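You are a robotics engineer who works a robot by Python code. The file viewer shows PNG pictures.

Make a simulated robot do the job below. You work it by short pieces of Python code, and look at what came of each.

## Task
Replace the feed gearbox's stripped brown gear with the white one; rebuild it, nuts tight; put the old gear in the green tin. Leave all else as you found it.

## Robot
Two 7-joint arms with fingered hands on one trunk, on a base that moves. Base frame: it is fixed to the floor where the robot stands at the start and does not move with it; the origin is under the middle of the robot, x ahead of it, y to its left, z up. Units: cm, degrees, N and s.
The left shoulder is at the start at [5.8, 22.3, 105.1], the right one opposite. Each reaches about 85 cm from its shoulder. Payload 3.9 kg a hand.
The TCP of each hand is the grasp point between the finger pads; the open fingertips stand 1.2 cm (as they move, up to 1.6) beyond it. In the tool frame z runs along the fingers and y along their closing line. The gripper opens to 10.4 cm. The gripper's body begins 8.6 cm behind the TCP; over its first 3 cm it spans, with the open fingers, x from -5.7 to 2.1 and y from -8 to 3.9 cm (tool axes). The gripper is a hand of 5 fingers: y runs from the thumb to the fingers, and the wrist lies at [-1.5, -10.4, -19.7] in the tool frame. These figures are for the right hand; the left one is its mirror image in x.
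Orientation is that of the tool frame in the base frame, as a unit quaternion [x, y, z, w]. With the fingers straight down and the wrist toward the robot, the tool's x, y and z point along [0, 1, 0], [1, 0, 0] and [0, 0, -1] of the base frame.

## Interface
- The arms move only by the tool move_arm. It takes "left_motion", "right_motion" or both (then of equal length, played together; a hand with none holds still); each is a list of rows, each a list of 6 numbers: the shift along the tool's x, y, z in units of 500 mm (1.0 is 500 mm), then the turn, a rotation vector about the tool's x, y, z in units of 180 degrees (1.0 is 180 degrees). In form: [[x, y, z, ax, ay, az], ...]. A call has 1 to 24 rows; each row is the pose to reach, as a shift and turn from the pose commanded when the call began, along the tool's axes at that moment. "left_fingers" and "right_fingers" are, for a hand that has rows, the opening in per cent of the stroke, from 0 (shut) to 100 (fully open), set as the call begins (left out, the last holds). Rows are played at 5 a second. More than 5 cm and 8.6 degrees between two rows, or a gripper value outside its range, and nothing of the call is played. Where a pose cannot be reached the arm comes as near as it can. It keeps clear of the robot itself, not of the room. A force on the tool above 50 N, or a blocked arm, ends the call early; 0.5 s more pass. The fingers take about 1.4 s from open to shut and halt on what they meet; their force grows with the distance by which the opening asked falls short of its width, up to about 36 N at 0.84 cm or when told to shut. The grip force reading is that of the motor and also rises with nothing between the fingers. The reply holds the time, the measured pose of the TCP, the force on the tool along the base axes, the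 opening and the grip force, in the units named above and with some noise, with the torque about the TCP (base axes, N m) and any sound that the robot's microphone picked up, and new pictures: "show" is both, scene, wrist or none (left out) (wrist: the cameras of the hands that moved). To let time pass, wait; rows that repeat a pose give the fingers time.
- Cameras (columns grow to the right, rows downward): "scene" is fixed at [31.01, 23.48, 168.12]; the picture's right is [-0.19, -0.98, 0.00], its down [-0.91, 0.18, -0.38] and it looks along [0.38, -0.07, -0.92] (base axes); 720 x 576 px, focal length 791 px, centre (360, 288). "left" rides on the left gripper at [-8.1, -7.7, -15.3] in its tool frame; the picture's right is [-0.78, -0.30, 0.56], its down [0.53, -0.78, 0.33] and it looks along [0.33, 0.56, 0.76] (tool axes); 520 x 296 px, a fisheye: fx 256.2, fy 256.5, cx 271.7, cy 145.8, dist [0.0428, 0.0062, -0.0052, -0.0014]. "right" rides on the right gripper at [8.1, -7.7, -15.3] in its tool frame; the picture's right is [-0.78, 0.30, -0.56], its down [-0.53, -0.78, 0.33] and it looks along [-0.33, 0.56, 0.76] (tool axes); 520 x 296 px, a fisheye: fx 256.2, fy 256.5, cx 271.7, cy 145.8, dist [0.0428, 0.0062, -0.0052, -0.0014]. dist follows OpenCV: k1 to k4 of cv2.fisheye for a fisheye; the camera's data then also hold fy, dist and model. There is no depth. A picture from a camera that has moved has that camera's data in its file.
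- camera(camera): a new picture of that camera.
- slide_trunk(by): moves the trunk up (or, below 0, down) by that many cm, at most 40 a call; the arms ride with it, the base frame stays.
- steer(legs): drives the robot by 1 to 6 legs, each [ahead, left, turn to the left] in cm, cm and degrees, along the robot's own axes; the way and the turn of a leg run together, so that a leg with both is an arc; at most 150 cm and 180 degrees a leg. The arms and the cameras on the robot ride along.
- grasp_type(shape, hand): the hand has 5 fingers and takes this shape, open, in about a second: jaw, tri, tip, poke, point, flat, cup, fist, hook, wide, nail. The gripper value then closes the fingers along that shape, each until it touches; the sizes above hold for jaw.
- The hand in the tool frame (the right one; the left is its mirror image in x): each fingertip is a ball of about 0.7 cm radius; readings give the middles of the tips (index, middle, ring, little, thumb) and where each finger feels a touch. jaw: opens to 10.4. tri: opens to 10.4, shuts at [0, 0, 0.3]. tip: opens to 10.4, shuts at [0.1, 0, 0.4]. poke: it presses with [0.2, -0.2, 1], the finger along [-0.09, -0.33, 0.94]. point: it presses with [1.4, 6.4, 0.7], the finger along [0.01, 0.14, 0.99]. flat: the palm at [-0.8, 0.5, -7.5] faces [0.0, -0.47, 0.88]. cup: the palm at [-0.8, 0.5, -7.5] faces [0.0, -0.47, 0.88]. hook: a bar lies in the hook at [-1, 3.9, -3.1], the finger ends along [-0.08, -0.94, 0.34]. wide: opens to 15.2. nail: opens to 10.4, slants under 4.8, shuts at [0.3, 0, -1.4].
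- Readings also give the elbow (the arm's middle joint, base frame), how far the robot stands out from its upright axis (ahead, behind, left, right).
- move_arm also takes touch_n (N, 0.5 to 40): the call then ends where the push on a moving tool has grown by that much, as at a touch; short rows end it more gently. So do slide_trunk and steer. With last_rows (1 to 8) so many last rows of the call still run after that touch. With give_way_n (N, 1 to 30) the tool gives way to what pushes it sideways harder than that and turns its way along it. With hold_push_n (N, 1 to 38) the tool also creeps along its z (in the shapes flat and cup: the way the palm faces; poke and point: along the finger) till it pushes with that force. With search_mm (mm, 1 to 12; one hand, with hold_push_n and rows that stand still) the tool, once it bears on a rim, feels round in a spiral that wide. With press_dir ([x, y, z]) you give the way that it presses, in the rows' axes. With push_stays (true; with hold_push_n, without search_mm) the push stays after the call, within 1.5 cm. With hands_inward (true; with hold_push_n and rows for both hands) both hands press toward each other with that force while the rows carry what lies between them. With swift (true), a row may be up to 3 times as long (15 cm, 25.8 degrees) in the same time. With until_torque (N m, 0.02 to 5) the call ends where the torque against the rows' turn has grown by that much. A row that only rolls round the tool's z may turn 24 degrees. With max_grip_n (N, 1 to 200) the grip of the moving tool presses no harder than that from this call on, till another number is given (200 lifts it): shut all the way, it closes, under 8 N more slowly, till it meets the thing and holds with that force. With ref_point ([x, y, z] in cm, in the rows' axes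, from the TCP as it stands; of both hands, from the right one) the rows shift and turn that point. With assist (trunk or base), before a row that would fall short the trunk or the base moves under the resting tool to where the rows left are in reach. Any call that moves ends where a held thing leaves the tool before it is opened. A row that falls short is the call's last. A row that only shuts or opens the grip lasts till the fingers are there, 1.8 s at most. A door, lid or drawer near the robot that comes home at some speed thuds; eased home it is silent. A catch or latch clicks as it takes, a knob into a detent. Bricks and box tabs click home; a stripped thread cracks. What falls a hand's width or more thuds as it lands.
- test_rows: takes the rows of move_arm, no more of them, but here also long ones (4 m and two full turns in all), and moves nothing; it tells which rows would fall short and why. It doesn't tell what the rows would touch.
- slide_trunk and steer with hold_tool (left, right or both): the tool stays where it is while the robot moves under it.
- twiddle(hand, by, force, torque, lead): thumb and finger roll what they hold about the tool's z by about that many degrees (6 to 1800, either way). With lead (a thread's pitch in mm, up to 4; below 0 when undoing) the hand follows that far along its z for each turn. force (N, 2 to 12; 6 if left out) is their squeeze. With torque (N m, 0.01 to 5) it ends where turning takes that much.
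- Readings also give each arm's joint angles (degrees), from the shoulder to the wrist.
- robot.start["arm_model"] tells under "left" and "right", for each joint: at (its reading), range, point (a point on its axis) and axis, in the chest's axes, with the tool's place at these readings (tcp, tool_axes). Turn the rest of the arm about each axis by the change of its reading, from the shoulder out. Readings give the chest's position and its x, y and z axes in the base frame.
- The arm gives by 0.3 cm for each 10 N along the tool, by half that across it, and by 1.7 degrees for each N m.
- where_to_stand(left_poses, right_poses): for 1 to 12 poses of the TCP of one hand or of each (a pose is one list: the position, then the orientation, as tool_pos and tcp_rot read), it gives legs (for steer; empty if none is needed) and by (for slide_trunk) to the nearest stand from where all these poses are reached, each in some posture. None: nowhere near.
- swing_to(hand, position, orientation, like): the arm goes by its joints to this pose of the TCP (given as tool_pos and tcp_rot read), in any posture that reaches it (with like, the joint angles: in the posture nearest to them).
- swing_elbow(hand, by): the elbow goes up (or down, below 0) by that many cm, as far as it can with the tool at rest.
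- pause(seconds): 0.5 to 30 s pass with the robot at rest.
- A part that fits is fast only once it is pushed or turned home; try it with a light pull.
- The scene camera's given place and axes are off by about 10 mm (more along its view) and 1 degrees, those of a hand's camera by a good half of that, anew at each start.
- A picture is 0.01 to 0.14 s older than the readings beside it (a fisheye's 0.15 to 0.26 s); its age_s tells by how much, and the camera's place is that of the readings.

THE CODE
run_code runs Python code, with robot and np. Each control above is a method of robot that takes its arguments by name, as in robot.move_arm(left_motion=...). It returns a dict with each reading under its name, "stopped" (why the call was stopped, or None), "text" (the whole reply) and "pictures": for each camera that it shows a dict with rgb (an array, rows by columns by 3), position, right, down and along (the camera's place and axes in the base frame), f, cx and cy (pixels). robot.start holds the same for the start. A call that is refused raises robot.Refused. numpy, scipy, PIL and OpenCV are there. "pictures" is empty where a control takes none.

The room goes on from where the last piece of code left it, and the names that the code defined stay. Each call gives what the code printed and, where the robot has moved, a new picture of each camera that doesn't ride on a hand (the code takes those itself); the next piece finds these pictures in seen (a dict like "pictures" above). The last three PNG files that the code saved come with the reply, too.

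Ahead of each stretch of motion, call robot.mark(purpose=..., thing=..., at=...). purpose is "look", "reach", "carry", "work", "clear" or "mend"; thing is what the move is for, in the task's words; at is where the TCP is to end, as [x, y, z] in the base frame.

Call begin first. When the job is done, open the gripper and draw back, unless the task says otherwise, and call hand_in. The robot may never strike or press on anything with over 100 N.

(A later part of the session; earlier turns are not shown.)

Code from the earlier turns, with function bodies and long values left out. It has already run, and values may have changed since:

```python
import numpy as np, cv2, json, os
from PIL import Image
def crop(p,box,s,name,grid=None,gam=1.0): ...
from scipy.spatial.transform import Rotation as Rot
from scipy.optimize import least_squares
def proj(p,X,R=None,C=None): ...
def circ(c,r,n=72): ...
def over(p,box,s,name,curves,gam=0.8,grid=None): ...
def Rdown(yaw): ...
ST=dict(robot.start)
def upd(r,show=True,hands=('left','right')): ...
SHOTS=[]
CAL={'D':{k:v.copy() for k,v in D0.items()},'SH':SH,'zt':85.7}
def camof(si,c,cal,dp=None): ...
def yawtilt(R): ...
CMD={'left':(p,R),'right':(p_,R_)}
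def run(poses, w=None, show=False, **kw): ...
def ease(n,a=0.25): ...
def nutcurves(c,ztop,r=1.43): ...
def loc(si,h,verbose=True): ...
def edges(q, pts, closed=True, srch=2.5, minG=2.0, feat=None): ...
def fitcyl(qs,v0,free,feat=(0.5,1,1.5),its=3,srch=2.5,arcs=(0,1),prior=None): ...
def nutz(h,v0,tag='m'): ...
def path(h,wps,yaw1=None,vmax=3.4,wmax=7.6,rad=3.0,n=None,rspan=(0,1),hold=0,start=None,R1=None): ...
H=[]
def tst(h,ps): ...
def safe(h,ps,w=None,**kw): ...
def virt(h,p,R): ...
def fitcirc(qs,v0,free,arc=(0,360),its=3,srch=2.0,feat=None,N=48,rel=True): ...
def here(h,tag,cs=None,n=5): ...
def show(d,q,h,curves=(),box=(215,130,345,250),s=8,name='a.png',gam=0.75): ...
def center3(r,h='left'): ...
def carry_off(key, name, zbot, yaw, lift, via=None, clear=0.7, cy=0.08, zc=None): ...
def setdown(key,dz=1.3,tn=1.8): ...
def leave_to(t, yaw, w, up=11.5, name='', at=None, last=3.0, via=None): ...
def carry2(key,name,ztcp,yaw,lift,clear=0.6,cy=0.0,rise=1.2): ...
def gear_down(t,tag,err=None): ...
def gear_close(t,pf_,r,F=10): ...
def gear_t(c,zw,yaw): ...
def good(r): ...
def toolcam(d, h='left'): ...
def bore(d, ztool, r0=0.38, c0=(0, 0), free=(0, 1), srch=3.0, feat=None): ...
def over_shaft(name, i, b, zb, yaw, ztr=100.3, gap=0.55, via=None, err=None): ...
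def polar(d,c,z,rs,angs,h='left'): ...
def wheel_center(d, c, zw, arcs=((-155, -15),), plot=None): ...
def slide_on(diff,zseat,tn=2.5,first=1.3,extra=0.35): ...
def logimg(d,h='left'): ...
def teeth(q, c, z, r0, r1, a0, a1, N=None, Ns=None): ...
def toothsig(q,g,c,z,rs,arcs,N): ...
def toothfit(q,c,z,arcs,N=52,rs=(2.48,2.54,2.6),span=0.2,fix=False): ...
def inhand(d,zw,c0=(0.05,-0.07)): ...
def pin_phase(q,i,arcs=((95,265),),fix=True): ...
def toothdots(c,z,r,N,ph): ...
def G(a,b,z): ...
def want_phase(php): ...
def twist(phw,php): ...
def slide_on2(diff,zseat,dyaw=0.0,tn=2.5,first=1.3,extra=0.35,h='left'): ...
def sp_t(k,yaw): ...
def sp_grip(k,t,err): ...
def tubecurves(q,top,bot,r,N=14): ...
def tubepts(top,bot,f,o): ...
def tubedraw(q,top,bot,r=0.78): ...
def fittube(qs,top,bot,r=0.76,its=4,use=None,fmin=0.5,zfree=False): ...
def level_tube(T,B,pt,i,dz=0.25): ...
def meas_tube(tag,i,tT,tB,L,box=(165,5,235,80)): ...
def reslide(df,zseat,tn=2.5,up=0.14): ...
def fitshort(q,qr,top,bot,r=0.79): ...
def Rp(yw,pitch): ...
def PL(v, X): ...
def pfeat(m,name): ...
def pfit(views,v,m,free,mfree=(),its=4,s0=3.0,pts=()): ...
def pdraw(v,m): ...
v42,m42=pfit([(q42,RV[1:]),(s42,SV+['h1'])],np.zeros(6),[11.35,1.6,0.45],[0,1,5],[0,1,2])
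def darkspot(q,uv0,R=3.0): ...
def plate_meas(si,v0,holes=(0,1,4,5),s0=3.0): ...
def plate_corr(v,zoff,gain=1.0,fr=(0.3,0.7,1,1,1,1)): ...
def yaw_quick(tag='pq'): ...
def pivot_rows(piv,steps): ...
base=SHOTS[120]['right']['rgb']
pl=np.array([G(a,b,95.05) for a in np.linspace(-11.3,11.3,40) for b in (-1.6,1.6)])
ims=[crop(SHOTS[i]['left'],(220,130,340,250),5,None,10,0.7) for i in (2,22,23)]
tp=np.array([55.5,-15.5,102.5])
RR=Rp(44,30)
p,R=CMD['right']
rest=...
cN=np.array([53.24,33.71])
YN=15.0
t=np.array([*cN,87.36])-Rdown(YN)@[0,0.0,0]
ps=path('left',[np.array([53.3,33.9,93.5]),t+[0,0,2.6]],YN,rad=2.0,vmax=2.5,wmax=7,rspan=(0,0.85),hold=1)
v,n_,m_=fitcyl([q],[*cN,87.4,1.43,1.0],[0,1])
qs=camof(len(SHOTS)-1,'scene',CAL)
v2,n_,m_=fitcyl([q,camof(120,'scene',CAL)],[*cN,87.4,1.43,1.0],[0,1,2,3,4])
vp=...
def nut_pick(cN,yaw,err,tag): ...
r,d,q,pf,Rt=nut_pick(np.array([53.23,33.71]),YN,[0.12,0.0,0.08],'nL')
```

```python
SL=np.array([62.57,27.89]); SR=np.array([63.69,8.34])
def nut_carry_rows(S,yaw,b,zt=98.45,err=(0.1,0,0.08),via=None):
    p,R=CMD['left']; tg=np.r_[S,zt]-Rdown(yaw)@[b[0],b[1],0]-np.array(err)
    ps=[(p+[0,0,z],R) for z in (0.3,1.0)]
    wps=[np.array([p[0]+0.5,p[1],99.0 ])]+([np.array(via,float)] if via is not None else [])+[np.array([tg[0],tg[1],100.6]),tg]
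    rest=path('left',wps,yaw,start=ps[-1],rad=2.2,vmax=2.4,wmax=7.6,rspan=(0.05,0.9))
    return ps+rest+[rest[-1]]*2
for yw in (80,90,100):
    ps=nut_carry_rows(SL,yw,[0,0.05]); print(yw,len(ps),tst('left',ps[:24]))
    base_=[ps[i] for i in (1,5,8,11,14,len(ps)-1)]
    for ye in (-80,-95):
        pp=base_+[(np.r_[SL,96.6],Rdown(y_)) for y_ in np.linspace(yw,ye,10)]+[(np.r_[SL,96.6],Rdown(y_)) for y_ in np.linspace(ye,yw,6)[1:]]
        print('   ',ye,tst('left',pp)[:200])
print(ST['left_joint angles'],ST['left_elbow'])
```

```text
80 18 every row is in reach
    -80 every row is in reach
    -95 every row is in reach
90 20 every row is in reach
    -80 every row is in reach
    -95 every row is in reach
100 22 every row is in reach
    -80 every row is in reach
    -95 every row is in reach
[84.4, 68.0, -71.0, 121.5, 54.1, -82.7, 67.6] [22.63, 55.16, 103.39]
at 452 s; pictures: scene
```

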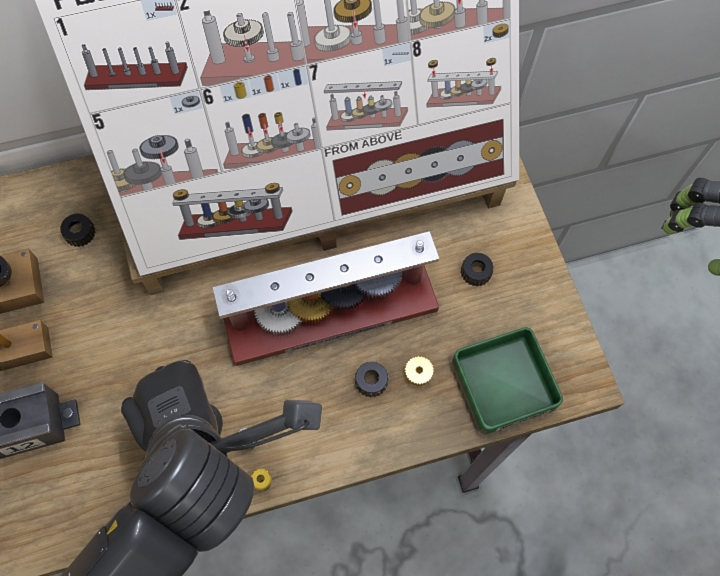

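```python
robot.mark(purpose='carry',thing='left nut',at=[float(SL[0]),float(SL[1]),97.0])
r=safe('left',nut_carry_rows(SL,90,[-0.03,0.08],err=(0.03,0,0.1)))
d,q,pf,Rt=here('left','nLhover',('left','right','scene'),n=8); pt=d['left_loc'][0]; si=len(SHOTS)-1
qr=loc(si,'right',False)[0]; qs=camof(si,'scene',CAL)
def nutfeat(v,q,r=1.43,hh=1.0):
    # v: top centre xyz, tilt about x,y (deg)
    Q=Rot.from_rotvec(np.radians([v[3],v[4],0])); w=Q.inv().apply(np.array(q['position'])-v[:3]); a0=np.arctan2(w[1],w[0])
    C=lambda a,rr,z:np.c_[rr*np.cos(a),rr*np.sin(a),0*a+z]
    return [C(a0+np.linspace(-np.pi,np.pi,48),r,0),C(a0+np.linspace(-1.3,1.3,24),r,-hh),C(a0+np.linspace(-np.pi,np.pi,16),0.33,0)]
def NT(v,X): return v[:3]+Rot.from_rotvec(np.radians([v[3],v[4],0])).apply(X)
def fitnut(qs_,v0,its=4,sig=(1,1,0.3,8,8),use=(0,1)):
    v=np.array(v0,float)
    for it in range(its):
        E=[]
        for q in qs_:
            for ci,X in enumerate(nutfeat(v,q)):
                if ci not in use: continue
                e=edges(q,NT(v,X),srch=2.5 if it==0 else 1.25,feat=(0.5,1,1.5))
                if e: E.append((q,X[[x[0] for x in e]],np.array([x[1] for x in e]),np.array([x[2] for x in e]),np.array([x[3] for x in e])))
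        f=lambda z:np.concatenate([((proj(q,NT(z,X))-uv)*nr).sum(1)/0.3*np.sqrt(np.minimum(g/6,1)) for q,X,uv,nr,g in E]+[(z-v0)/np.array(sig)])
        o=least_squares(f,v,loss='cauchy'); v=o.x
    return v,len(o.fun),round(np.median(np.abs(o.fun))*0.3,2)
def nutdraw(v,q): return [NT(v,X) for X in nutfeat(v,q)]
v0=np.r_[pt+Rt@[-0.03,0.08,-0.13],0,0]
for qq in ([q],[q,qr],[q,qr,qs]):
    v,n_,m_=fitnut(qq,v0); print(v,n_,m_,'tool',Rt.T@(v[:3]-pt),'bottom-stud',NT(v,[0,0,-1.5])-np.r_[SL,96.5])
st=[(circ(np.r_[SL,96.5],0.3,16),(255,0,0)),(circ(np.r_[SL,95.05],0.45,16),(255,0,0))]
over(q,(235,150,335,250),9,'a.png',nutdraw(v,q)+st+pdraw(v42,m42)[:6],gam=0.7)
u0=proj(qr,v[None,:3])[0].astype(int); over(qr,(u0[0]-25,max(0,u0[1]-20),u0[0]+25,u0[1]+30),16,'b.png',nutdraw(v,qr)+st,gam=0.7)
u0=proj(qs,v[None,:3])[0].astype(int); over(qs,(u0[0]-40,u0[1]-35,u0[0]+40,u0[1]+45),10,'c.png',nutdraw(v,qs)+st,gam=0.7)
```

```text
t 456.6 left [62.5  27.87 98.46] [ 0.09 -0.07 89.9 ] F [0.7, 0.2, -0.4] T [-0.02, 0.01, 0.0] w 2.58 g 10.2 left_mean force=[0.22, -0.12, -0.5] left_touch=[[-0.02, 1.5, 0.36], None, None, None, [-0.07, -1.29, 0.29]]
  here nLhover 133 loc [62.52 27.79 98.56] [-0.09 -0.04 89.85] cam [62.5  27.87 98.46] cmd [62.51 27.81 98.35] err [0.   0.01 0.18]
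[62.59 27.86 98.73  1.07 -0.85] 66 0.1 tool [-0.07  0.07 -0.17] bottom-stud [0.04 0.   0.73]
[62.6  27.86 98.75 -0.28 -0.54] 118 0.16 tool [-0.08  0.07 -0.19] bottom-stud [ 0.05 -0.03  0.75]
[62.6  27.86 98.75 -0.24 -0.58] 119 0.16 tool [-0.08  0.07 -0.19] bottom-stud [ 0.05 -0.03  0.75]
at 457 s; pictures: scene, a.png, b.png, c.png
```

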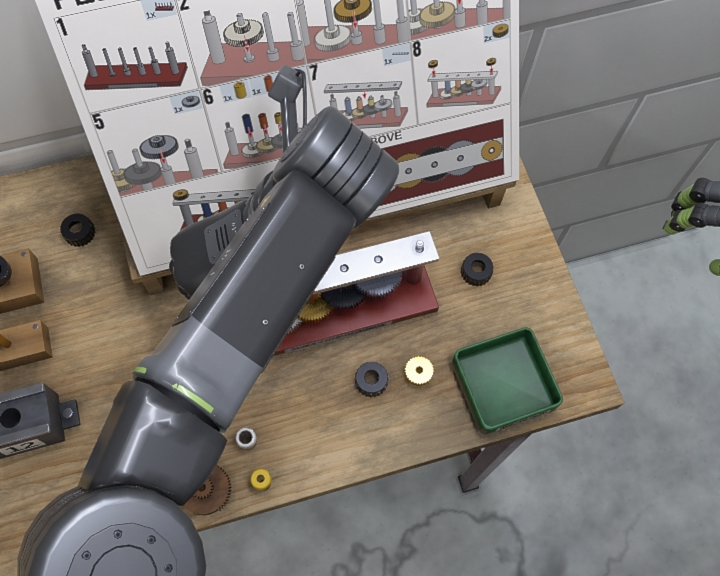

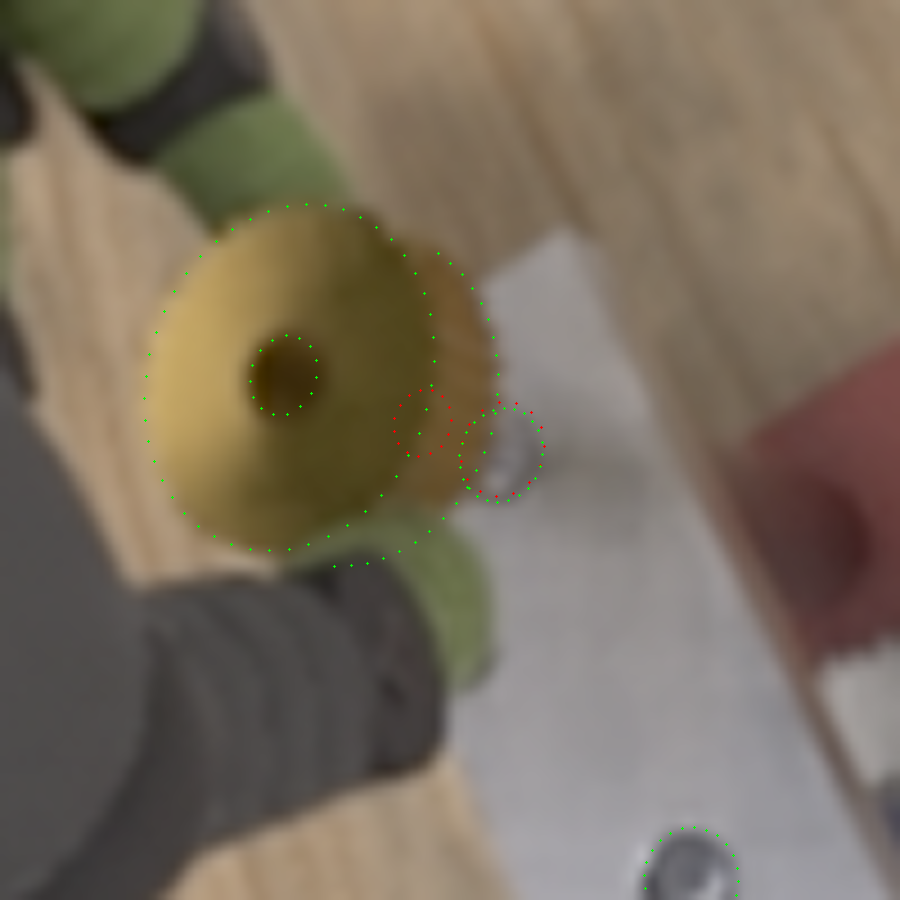

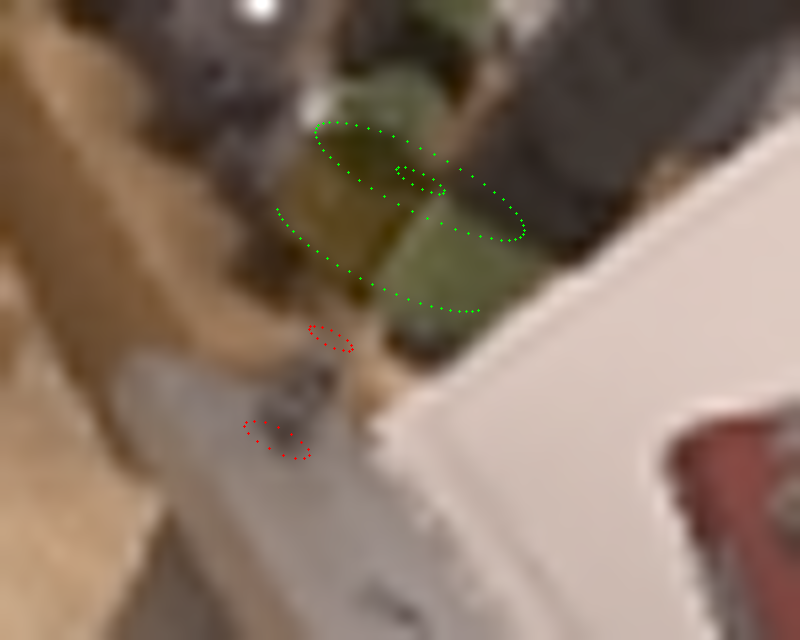

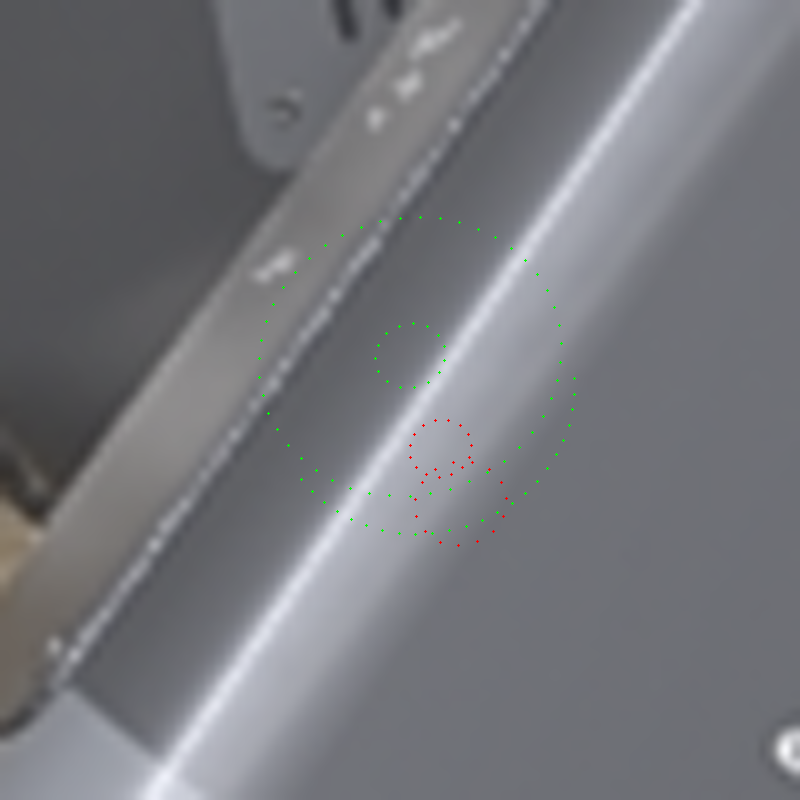

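```python
robot.mark(purpose='work',thing='left nut',at=[float(SL[0]),float(SL[1]),96.9])
def nut_on(df,dz,tn=2.5):
    p,R=CMD['left']; p1=p-np.array([df[0],df[1],0])
    return run({'left':[(p1-[0,0,z],R) for z in np.arange(0.15,dz,0.15)]},touch_n=tn)
def nut_look(tag,S,z0,extra=False):
    d,q,pf,Rt=here('left',tag,('left','right'),n=6); pt=d['left_loc'][0]
    v,n_,m_=fitnut([q],np.r_[pt[:2]+(Rt@[-0.05,0.07,0])[:2],z0 if z0 else pt[2]+0.17,0,0]); print('  nut',v,n_,m_,'tool',Rt.T@(v[:3]-pt),'bottom-stud',NT(v,[0,0,-1.5])-np.r_[S,96.5])
    v2,n_,m_=fitcyl([q],[*S,v[2],1.43,1.0],[2]); print('  top if centred %.3f'%v2[2],n_,round(m_,2))
    st=[(circ(np.r_[S,96.5],0.3,16),(255,0,0)),(circ(np.r_[S,95.05],0.45,16),(255,0,0))]
    over(q,(235,150,335,250),9,'a.png',nutdraw(v,q)+st,gam=0.7)
    qr=loc(len(SHOTS)-1,'right',False)[0]; u0=proj(qr,v[None,:3])[0].astype(int); over(qr,(u0[0]-25,max(0,u0[1]-20),u0[0]+25,u0[1]+30),16,'b.png',nutdraw(v,qr)+st,gam=0.7)
    return d,q,pt,Rt,v
r=nut_on([0.03,-0.02],2.2)
d,q,pt,Rt,v=nut_look('nLon',SL,None)
```

```text
t 459.6 left [62.52 27.82 96.95] [ 0.05 -0.26 89.85] F [0.1, -0.6, 1.6] T [-0.03, 0.0, -0.03] w 2.54 g 10.1 left_touch=[[0.11, 1.42, 0.41], None, None, None, [-0.08, -1.32, 0.33]]
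    ["stopped in row 13 (left hand): the force on the tool changed by as much as was asked; the commanded pose now lies on the row's line, as far along as the tool got"]
  here nLon 134 loc [62.54 27.8  96.94] [-0.02 -0.02 89.84] cam [62.52 27.82 96.95] cmd [62.61 27.82 96.81] err [-0.08 -0.01  0.14]
  nut [62.58 27.78 97.19  7.73 -2.12] 57 0.09 tool [-0.04 -0.03 -0.25] bottom-stud [ 0.07  0.09 -0.8 ]
  top if centred 97.147 54 0.11
at 460 s; pictures: scene, a.png, b.png
```

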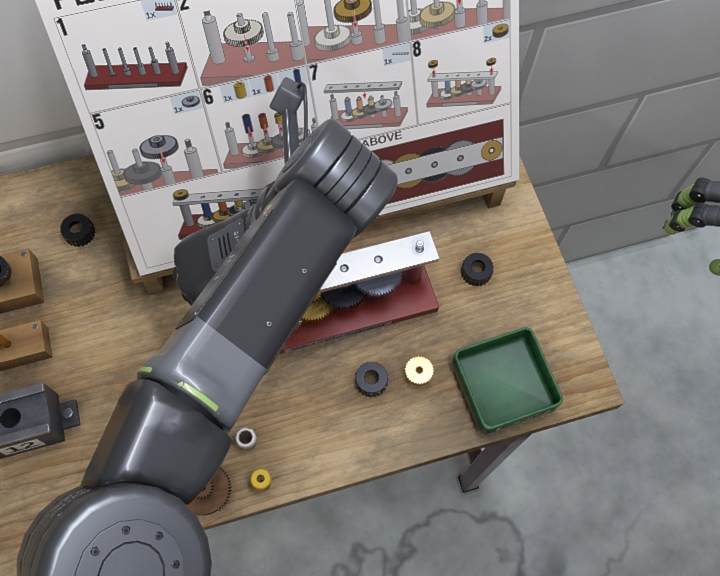

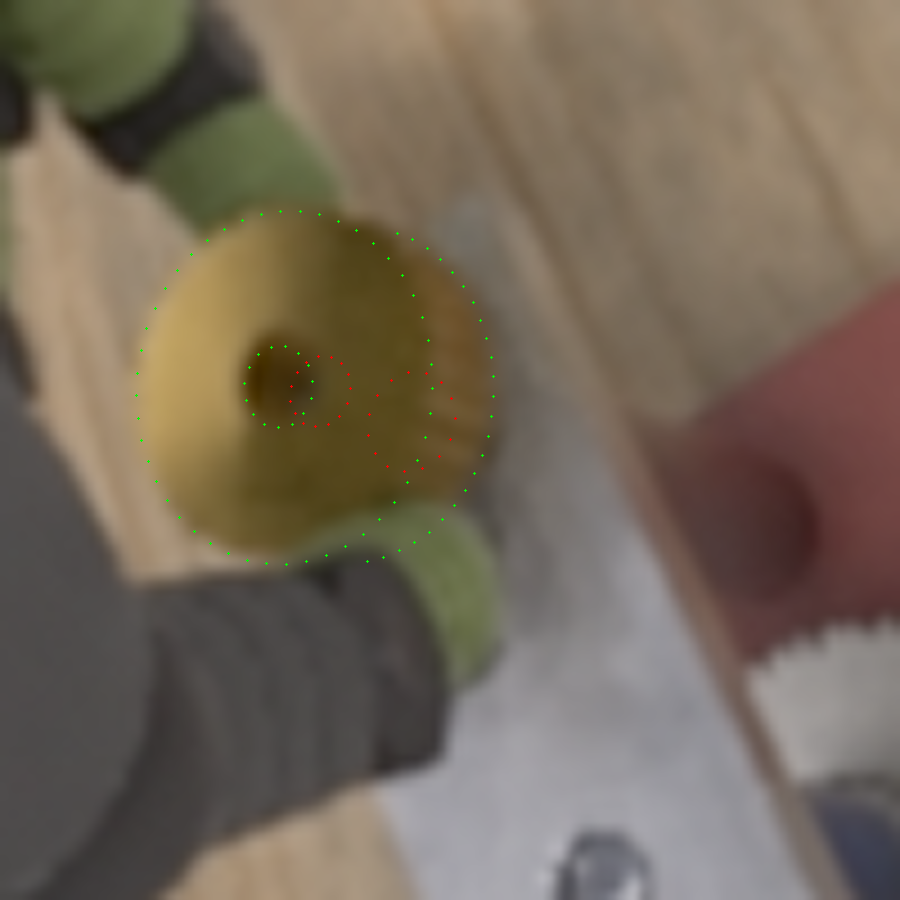

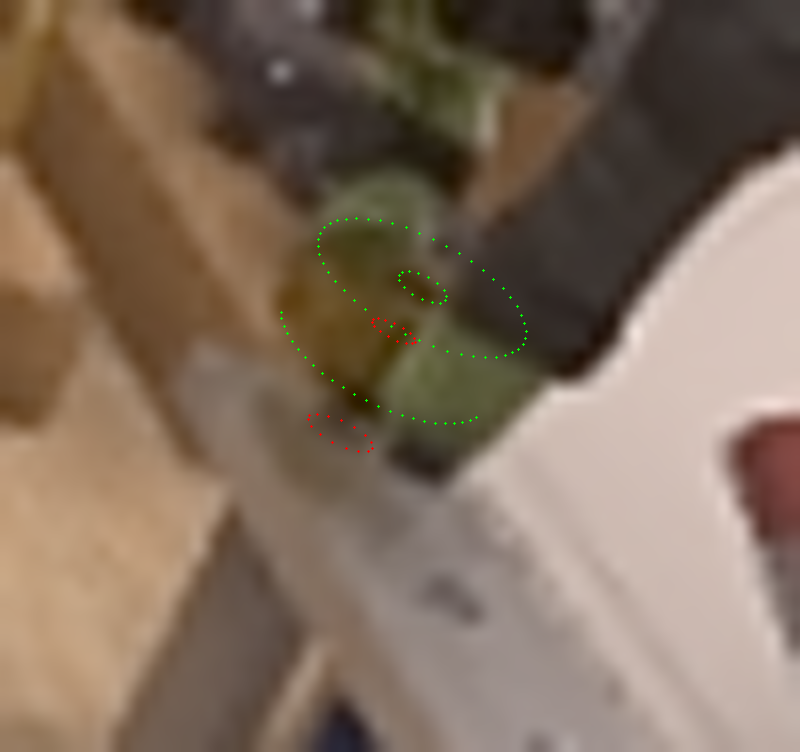

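```python
ERRY={'y':[-95,0,90],'ex':[0.12,0.13,-0.04],'ey':[-0.02,0.0,-0.01]}
CT=np.array([-0.04,0.06,0])
def nxy(S,yw,E=None):
    E=E or ERRY
    return np.array(S)-(Rdown(yw)@CT)[:2]-[np.interp(yw,E['y'],E['ex']),np.interp(yw,E['y'],E['ey'])]
def stroke_rows(S,y1,z1,step=19,hold1=0,lead=1):
    p0,R0=CMD['left']; y0=np.degrees(np.arctan2(R0[1,1],R0[0,1])); k=max(2,int(np.ceil(abs(y1-y0)/step*1.3))); e0=p0[:2]-nxy(S,y0)
    fs=list(ease(k)); fs=[fs[0]*x for x in np.linspace(0.12,0.3,lead)]+fs
    ps=[(np.r_[nxy(S,y0+(y1-y0)*f)+e0*max(0,1-3*f),p0[2]+(z1-p0[2])*f],Rdown(y0+(y1-y0)*f)) for f in fs]
    return ps+[ps[-1]]*hold1
def curyaw(): R0=CMD['left'][1]; return np.degrees(np.arctan2(R0[1,1],R0[0,1]))
ps=stroke_rows(SL,-80,96.72,step=15,lead=0,hold1=2)
r=run({'left':ps},until_torque=0.15); print(r['text'][:900])
d,q,pt,Rt,v=nut_look('nLs1',SL,None)
```

```text
t 463.1 left [62.68 27.99 96.98] [ -0.18  -0.08 -80.22] F [0.1, 1.3, 1.6] T [0.0, 0.0, 0.03] w 2.45 g 9.5 left_mean force=[-0.08, 0.53, 2.5] left_touch=[[0.08, 1.49, 0.3], None, None, None, [-0.01, -1.37, 0.35]]
t: 463.1
left_tool_pos: [62.44, 28.07, 96.82]
left_tcp_rot: [0.996, 0.087, -0.001, 0.001]
left_force: [0.1, 1.3, 1.6]
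left_mean force: [-0.08, 0.53, 2.5]
left_ft_torque: [0.0, 0.0, 0.03]
left_gripper_width: 2.45
left_grasp_force: 9.5
left_shape: tip
left_fingertips: [[0.05, 1.88, 0.3], [0.93, -0.27, -5.78], [2.5, -0.4, -6.46], [3.71, -0.57, -7.0], [0.11, -1.89, 0.26]]
left_touch: [[0.08, 1.49, 0.3], -, -, -, [-0.01, -1.37, 0.35]]
left_joint angles: [113.1, 44.4, -93.8, 63.8, 128.6, -80.9, -60.3]
left_elbow: [33.4, 46.59, 111.53]
right_tool_pos: [55.34, -15.86, 102.37]
right_tcp_rot: [0.387, 0.884, 0.24, 0.105]
right_force: [-0.4, 0.5, 0.2]
right_mean force: [0.02, -0.23, 0.1]
right_ft_torque: [0.0, -0.03, -0.01]
right_gripper_width: 5.0
right_grasp_force: 0.1
right_shape: tri
right_fingertips: [[0.93, 3.16, 0.42], [-0.9, 3.14, 0.34], [-2.49, -0.65, -5.46], [-3.64, -0.79, -6.22], [0.03, -
  here nLs1 135 loc [62.57 27.94 96.88] [ -0.25  -0.1  -80.2 ] cam [62.68 27.99 96.98] cmd [62.48 27.97 96.72] err [ 0.13 -0.01  0.19]
  nut [62.5  28.02 97.19 -6.83  0.83] 60 0.06 tool [-0.06 -0.09 -0.31] bottom-stud [-0.09 -0.05 -0.8 ]
  top if centred 97.072 52 0.19
at 463 s; pictures: scene, a.png, b.png
```

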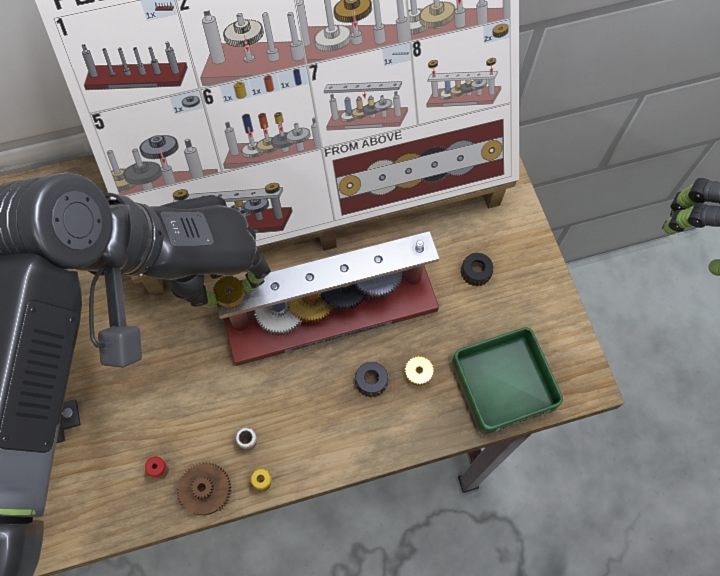

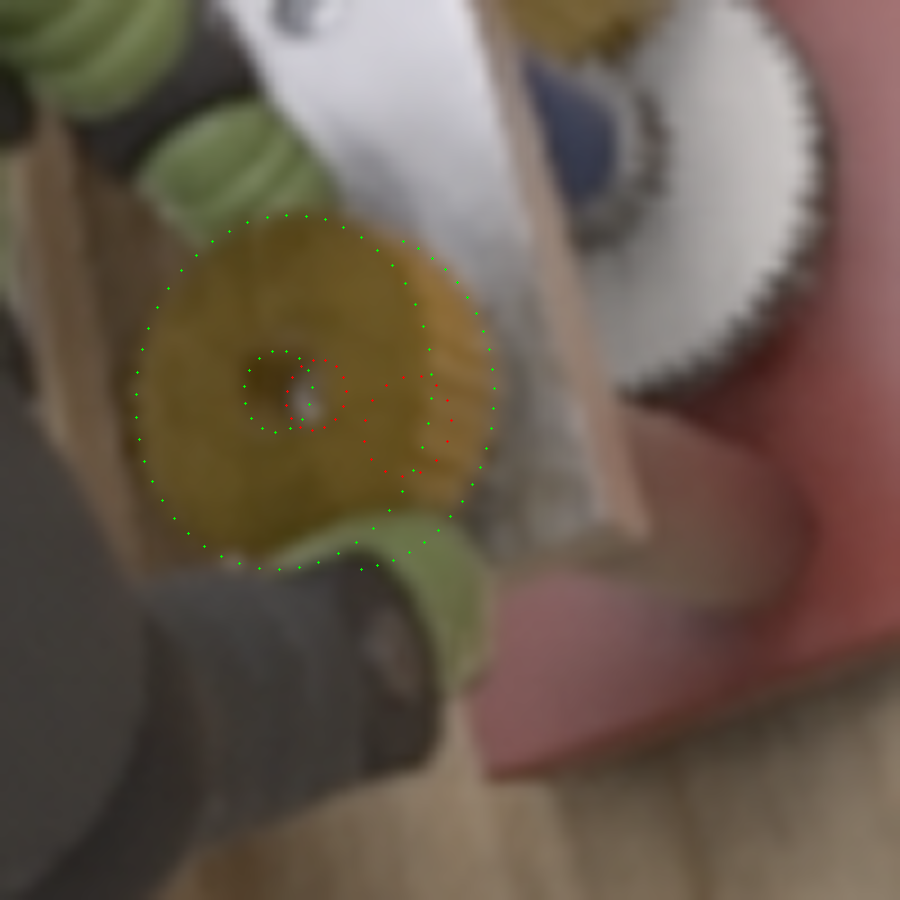

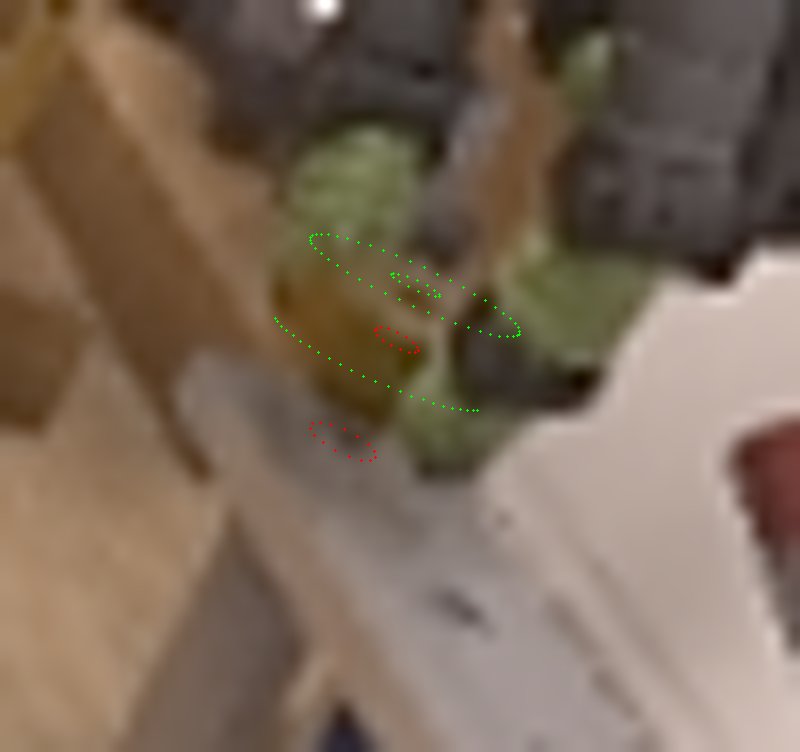

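```python
tot=170; HL=[]
r=run({'left':stroke_rows(SL,90,96.88,step=21,hold1=2,lead=2)},{'left':3.7})
d,q,pt,Rt,v=nut_look('nLb1',SL,97.1)
z_,_=nutz('left',[*SL,97.1,1.43,1.0]); HL.append((tot,round(float(z_),3)))
# the same measure during the undoing, for comparison
for si in range(3,22):
    s_=SHOTS[si]
    if s_['st']['left_gripper_width']>3.2:
        qq=loc(si,'left',False)[0]; print(si,s_['tag'],round(yawtilt(s_['left_loc'][1])[2]),fitcyl([qq],[*SL,96.9,1.43,1.0],[2],its=4)[0][2].round(3),end=' | ')
```

```text
t 466.3 left [62.46 27.83 96.99] [ 0.06 -0.26 89.78] F [-0.4, 0.0, -0.8] T [0.0, -0.02, 0.0] w 3.44 g 0.2 left_mean force=[-0.07, 0.15, 0.12]
  here nLb1 136 loc [62.42 27.85 97.01] [-0.09 -0.04 89.83] cam [62.46 27.83 96.99] cmd [62.57 27.84 96.88] err [-0.14  0.01  0.13]
  nut [62.61 27.84 97.13  2.18  0.42] 64 0.1 tool [-0.2  -0.01 -0.12] bottom-stud [ 0.03  0.01 -0.87]
  top if centred 97.069 60 0.15
   nut top 97.067 (60, 0.14) tool [62.42 27.85 97.01]
4 back1 -49 96.639 | 6 back2 -50 96.675 | 7 m -60 96.722 | 8 m -59 96.766 | 9 m -60 96.806 | 11 m -80 96.84 | 13 m -80 96.899 | 15 m -80 96.938 | 17 m -79 97.002 | 19 m -80 97.056 |
at 466 s; pictures: scene, a.png, b.png
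```

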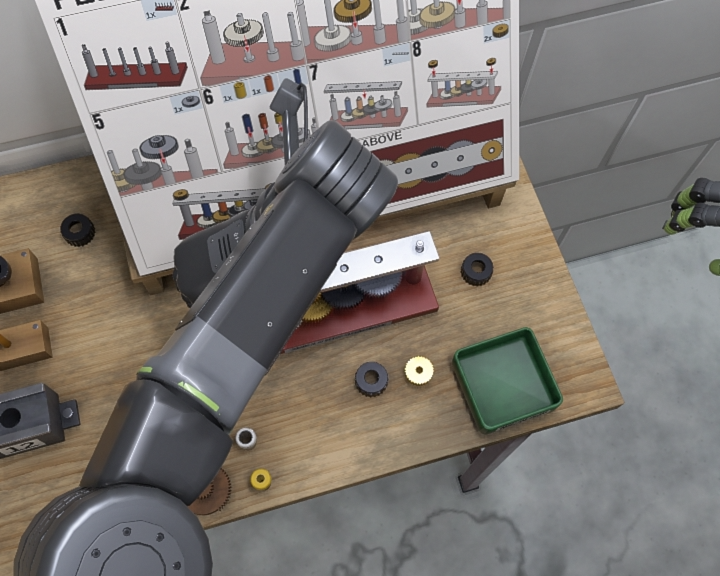

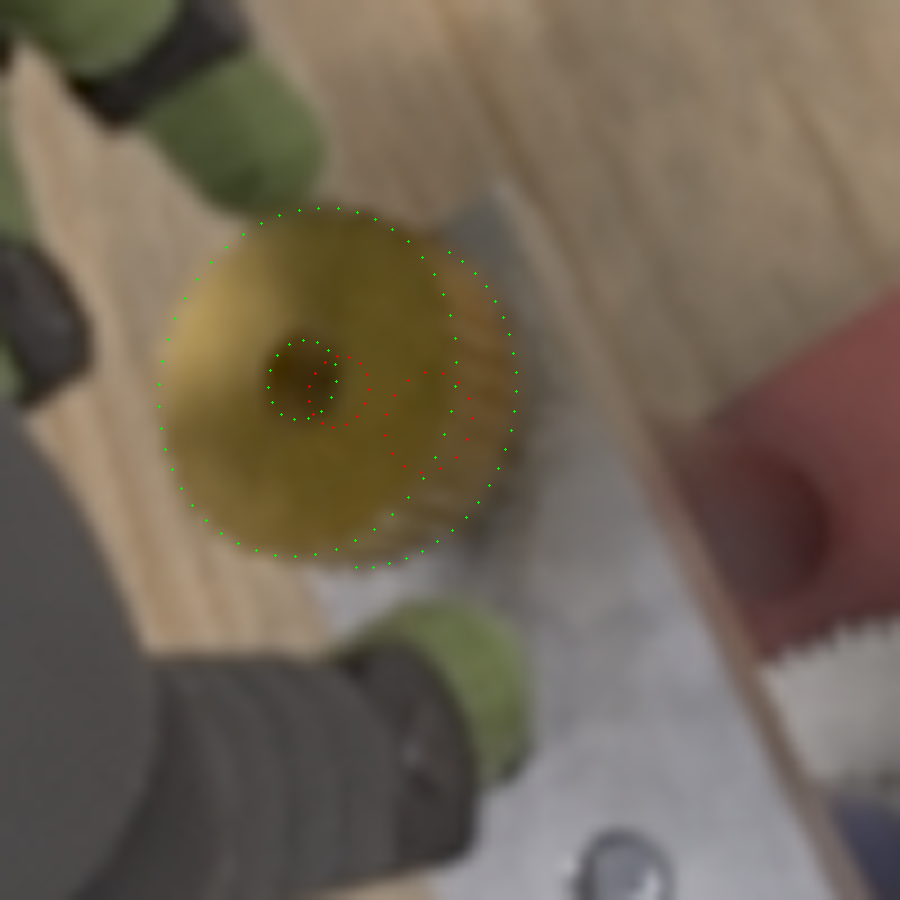

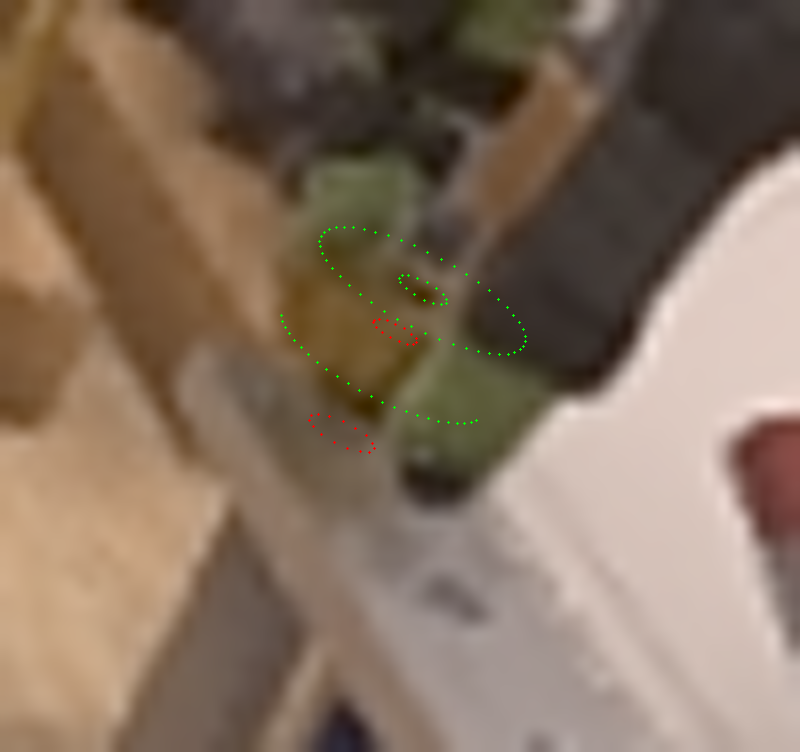

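```python
ERRY['ex']=[0.12,0.1,-0.12]
def tighten(S,ya,yb,N,zn,HL,push=0.05,tq=0.14,zfast=96.72):
    global tot
    for k in range(N):
        y0=curyaw(); drop=(y0-yb)/3600; p=CMD['left'][0]
        ps=stroke_rows(S,yb,p[2]-drop-push,step=19 if zn-drop>zfast else 11,lead=2)
        r=run({'left':ps[:24]},{'left':0},max_grip_n=10,until_torque=tq)
        if r['stopped']: tot+=y0-curyaw(); return 'stopped',zn,r
        tot+=y0-yb
        r=run({'left':stroke_rows(S,ya,zn-drop-0.2,step=21,hold1=1,lead=2)},{'left':3.7})
        z_,q=nutz('left',[*S,zn-drop,1.43,1.0]); HL.append((round(tot),round(float(z_),3))); zn=zn-drop+0.5*(z_-zn+drop)
    return 'more',zn,r
st_,zn,r=tighten(SL,90,-80,2,97.067,HL,push=0.09); print(st_,zn,HL)
```

```text
t 469.5 left [62.66 27.83 96.8 ] [ -0.26  -0.48 -79.92] F [1.0, -0.7, 1.9] T [-0.01, 0.02, -0.01] w 2.0 g 9.8 left_touch=[[0.03, 1.41, 0.52], None, None, None, [0.06, -1.49, 0.27]]
t 472.6 left [62.48 27.93 96.77] [ 0.16 -0.01 89.87] F [0.3, 0.3, -0.6] T [0.03, 0.01, 0.0] w 3.82 g 0.0
   nut top 97.010 (60, 0.19) tool [62.5  27.83 96.88]
t 475.9 left [62.5  27.94 96.75] [  0.18  -0.31 -80.22] F [-0.7, -0.4, 0.1] T [-0.01, 0.01, 0.04] w 2.49 g 10.1 left_touch=[[0.0, 1.53, 0.42], None, None, None, [0.04, -1.29, 0.28]]
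t 479.6 left [62.64 27.97 96.75] [ 0.36 -0.03 89.72] F [0.0, -0.3, -0.7] T [0.01, 0.02, -0.02] w 3.65 g 0.0
   nut top 96.980 (60, 0.13) tool [62.51 27.75 96.88]
more 96.97360552557672 [(170, 97.067), (340, 97.01), (510, 96.98)]
at 480 s; pictures: scene
```

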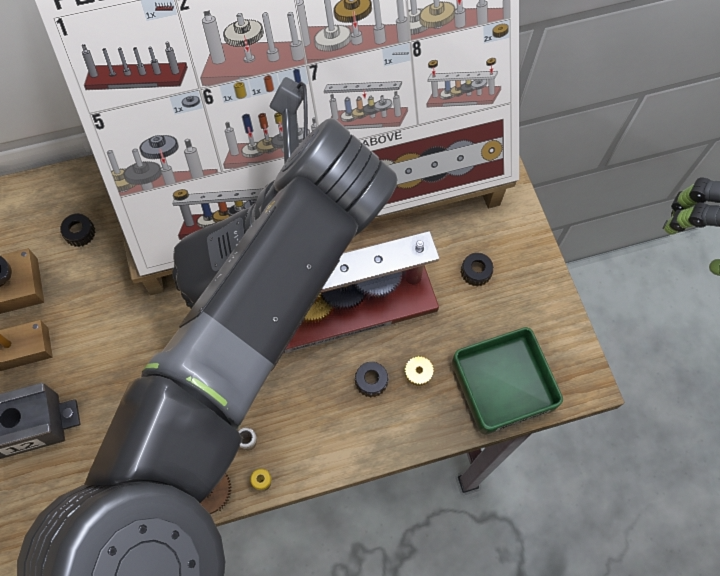

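```python
st_,zn,r=tighten(SL,90,-80,5,zn,HL,push=0.02,zfast=96.68); print(st_,zn,HL)
```

```text
t 482.9 left [62.61 27.93 96.89] [  0.16  -0.04 -80.26] F [0.2, -2.7, 1.1] T [-0.04, 0.0, 0.03] w 2.29 g 10.3 left_touch=[[-0.04, 1.47, 0.37], None, None, None, [0.15, -1.41, 0.29]]
t 486.0 left [62.7  28.03 96.82] [ 0.04 -0.19 89.92] F [0.3, 0.3, -0.7] T [0.01, 0.01, -0.01] w 3.84 g 0.0
   nut top 96.910 (60, 0.18) tool [62.59 27.88 96.81]
t 489.1 left [62.65 27.94 96.69] [  0.18  -0.26 -80.17] F [-0.9, -0.1, -0.6] T [0.0, -0.01, 0.01] w 2.45 g 10.0 left_touch=[[-0.07, 1.44, 0.48], None, None, None, [-0.12, -1.32, 0.31]]
t 492.2 left [62.61 27.98 96.78] [ 0.23 -0.21 90.14] F [-0.2, 0.8, -0.5] T [-0.01, 0.01, -0.01] w 3.64 g 0.0
   nut top 96.859 (60, 0.16) tool [62.57 27.85 96.79]
t 495.5 left [62.66 27.86 96.64] [  0.3   -0.14 -80.05] F [0.9, -1.5, -0.2] T [0.01, -0.01, 0.04] w 2.51 g 4.4 left_touch=[[-0.01, 1.51, 0.43], None, None, None, [-0.08, -1.3, 0.24]]
t 498.7 left [62.55 27.85 96.74] [ 0.25 -0.13 89.85] F [0.4, 0.1, 0.2] T [0.01, 0.01, -0.02] w 3.81 g 0.1
   nut top 96.796 (60, 0.16) tool [62.57 27.9  96.66]
t 501.9 left [62.61 27.95 96.5 ] [  0.22  -0.41 -80.34] F [1.9, -2.1, 1.8] T [-0.06, 0.03, 0.02] w 2.4 g 10.2 left_touch=[[0.11, 1.48, 0.44], None, None, None, [-0.08, -1.28, 0.16]]
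t 504.9 left [62.63 27.88 96.63] [ 0.21 -0.03 90.04] F [0.4, 0.6, -0.5] T [0.01, -0.02, -0.02] w 3.71 g 0.1
   nut top 96.745 (60, 0.16) tool [62.55 27.87 96.66]
t 508.1 left [62.57 28.02 96.55] [ -0.22  -0.4  -79.9 ] F [1.3, -2.2, 1.7] T [-0.1, -0.01, 0.02] w 2.28 g 10.5 left_touch=[[-0.08, 1.56, 0.6], None, None, None, [0.12, -1.36, 0.29]]
t 511.0 left [62.55 27.92 96.65] [-0.06 -0.17 89.8 ] F [-0.2, -0.8, -0.9] T [-0.02, 0.0, -0.01] w 3.68 g 0.0
   nut top 96.683 (60, 0.11) tool [62.59 27.92 96.52]
more 96.69384143479948 [(170, 97.067), (340, 97.01), (510, 96.98), (680, 96.91), (850, 96.859), (1020, 96.796), (1190, 96.745), (1360, 96.683)]
at 511 s; pictures: scene
```

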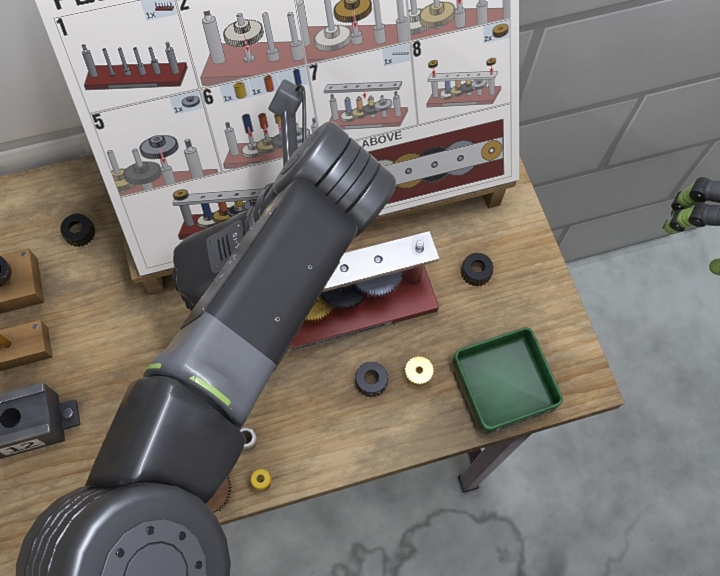

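```python
st_,zn,r=tighten(SL,90,-80,3,zn,HL,push=0.02,zfast=96.66,tq=0.12); print(st_,zn,HL,tot); print(r['stopped'],r['left_ft_torque'],curyaw())
```

```text
t 513.5 left [62.39 28.39 96.44] [ 1.1   0.23 46.87] F [-3.8, 5.2, 0.4] T [0.07, 0.04, 0.09] w 2.37 g 8.7 left_touch=[[-0.27, 1.67, 0.93], None, None, None, [-0.02, -1.5, 0.16]]
    ['stopped in row 10 (left hand): the torque grew by the amount asked; the commanded pose is now the measured one']
stopped 96.69384143479948 [(170, 97.067), (340, 97.01), (510, 96.98), (680, 96.91), (850, 96.859), (1020, 96.796), (1190, 96.745), (1360, 96.683)] 1402.937645343276
stopped in row 10 (left hand): the torque grew by the amount asked; the commanded pose is now the measured one [0.07, 0.04, 0.09] 47.062354656724004
at 513 s; pictures: scene
```

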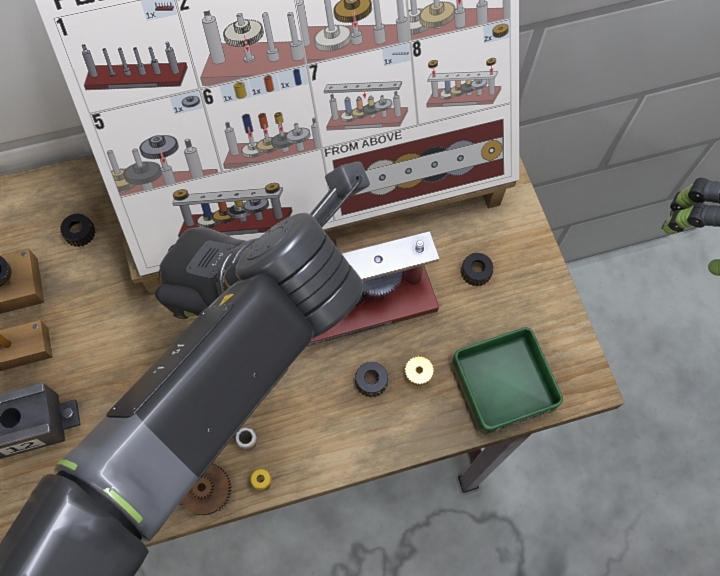

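```python
print(r['text'][:1100])
d,q,pt,Rt,v=nut_look('nLt1',SL,96.65)
show(d,q,'left',nutcurves(SL,96.62),box=(200,120,350,260),s=7,name='c.png',gam=0.7)
qq=loc(2,'left',False)[0]; print('initial tight',fitcyl([qq],[*SL,96.6,1.43,1.0],[2],its=4), yawtilt(SHOTS[2]['left_loc'][1]))
print(CMD['left'][0],yawtilt(CMD['left'][1]))
```

```text
t: 513.5
left_tool_pos: [62.26, 28.27, 96.36]
left_tcp_rot: [0.368, 0.93, 0.006, -0.006]
left_force: [-3.8, 5.2, 0.4]
left_ft_torque: [0.07, 0.04, 0.09]
left_gripper_width: 2.37
left_grasp_force: 8.7
left_shape: tip
left_fingertips: [[0.02, 1.77, 0.34], [0.82, -0.16, -5.83], [2.44, -0.43, -6.46], [3.68, -0.62, -6.96], [0.1, -1.97, 0.18]]
left_touch: [[-0.27, 1.67, 0.93], -, -, -, [-0.02, -1.5, 0.16]]
left_joint angles: [136.4, 33.2, -125.4, 92.9, 83.0, -82.8, 99.8]
left_elbow: [32.1, 41.8, 121.67]
right_tool_pos: [55.58, -15.84, 102.23]
right_tcp_rot: [0.388, 0.884, 0.239, 0.103]
right_force: [0.2, 0.8, -0.2]
right_ft_torque: [0.02, 0.05, 0.01]
right_gripper_width: 5.0
right_grasp_force: 0.1
right_shape: tri
right_fingertips: [[0.93, 3.16, 0.42], [-0.9, 3.14, 0.34], [-2.49, -0.65, -5.46], [-3.64, -0.79, -6.22], [0.03, -3.3, 0.31]]
right_joint angles: [88.2, 70.3, -59.8, 118.0, -90.9, 42.2, -172.7]
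right_elbow: [21.85, -49.53, 104.37]
left joints allow a turn about the tool's z of: [170.0, -80.0]
trunk travel left (down, up): [-17.9, 21.2]
robot x, y, heading: [3.52, 3.14, -0.1]
stand
  here nLt1 145 loc [62.28 28.38 96.45] [ 0.93  0.22 46.69] cam [62.39 28.39 96.44] cmd [62.38 28.04 96.42] err [-0.07  0.34  0.02]
  nut [62.58 27.6  97.13 -4.84  3.71] 51 0.1 tool [-0.74 -0.35 -0.7 ] bottom-stud [-0.09 -0.41 -0.86]
  top if centred 96.635 55 0.12
initial tight (array([62.57, 27.89, 96.58,  1.43,  1.  ]), 60, np.float64(0.1384186269936598)) [0.04 0.03 3.3 ]
[62.38 28.04 96.42] [ 0.37  0.13 47.06]
at 513 s; pictures: a.png, b.png, c.png
```

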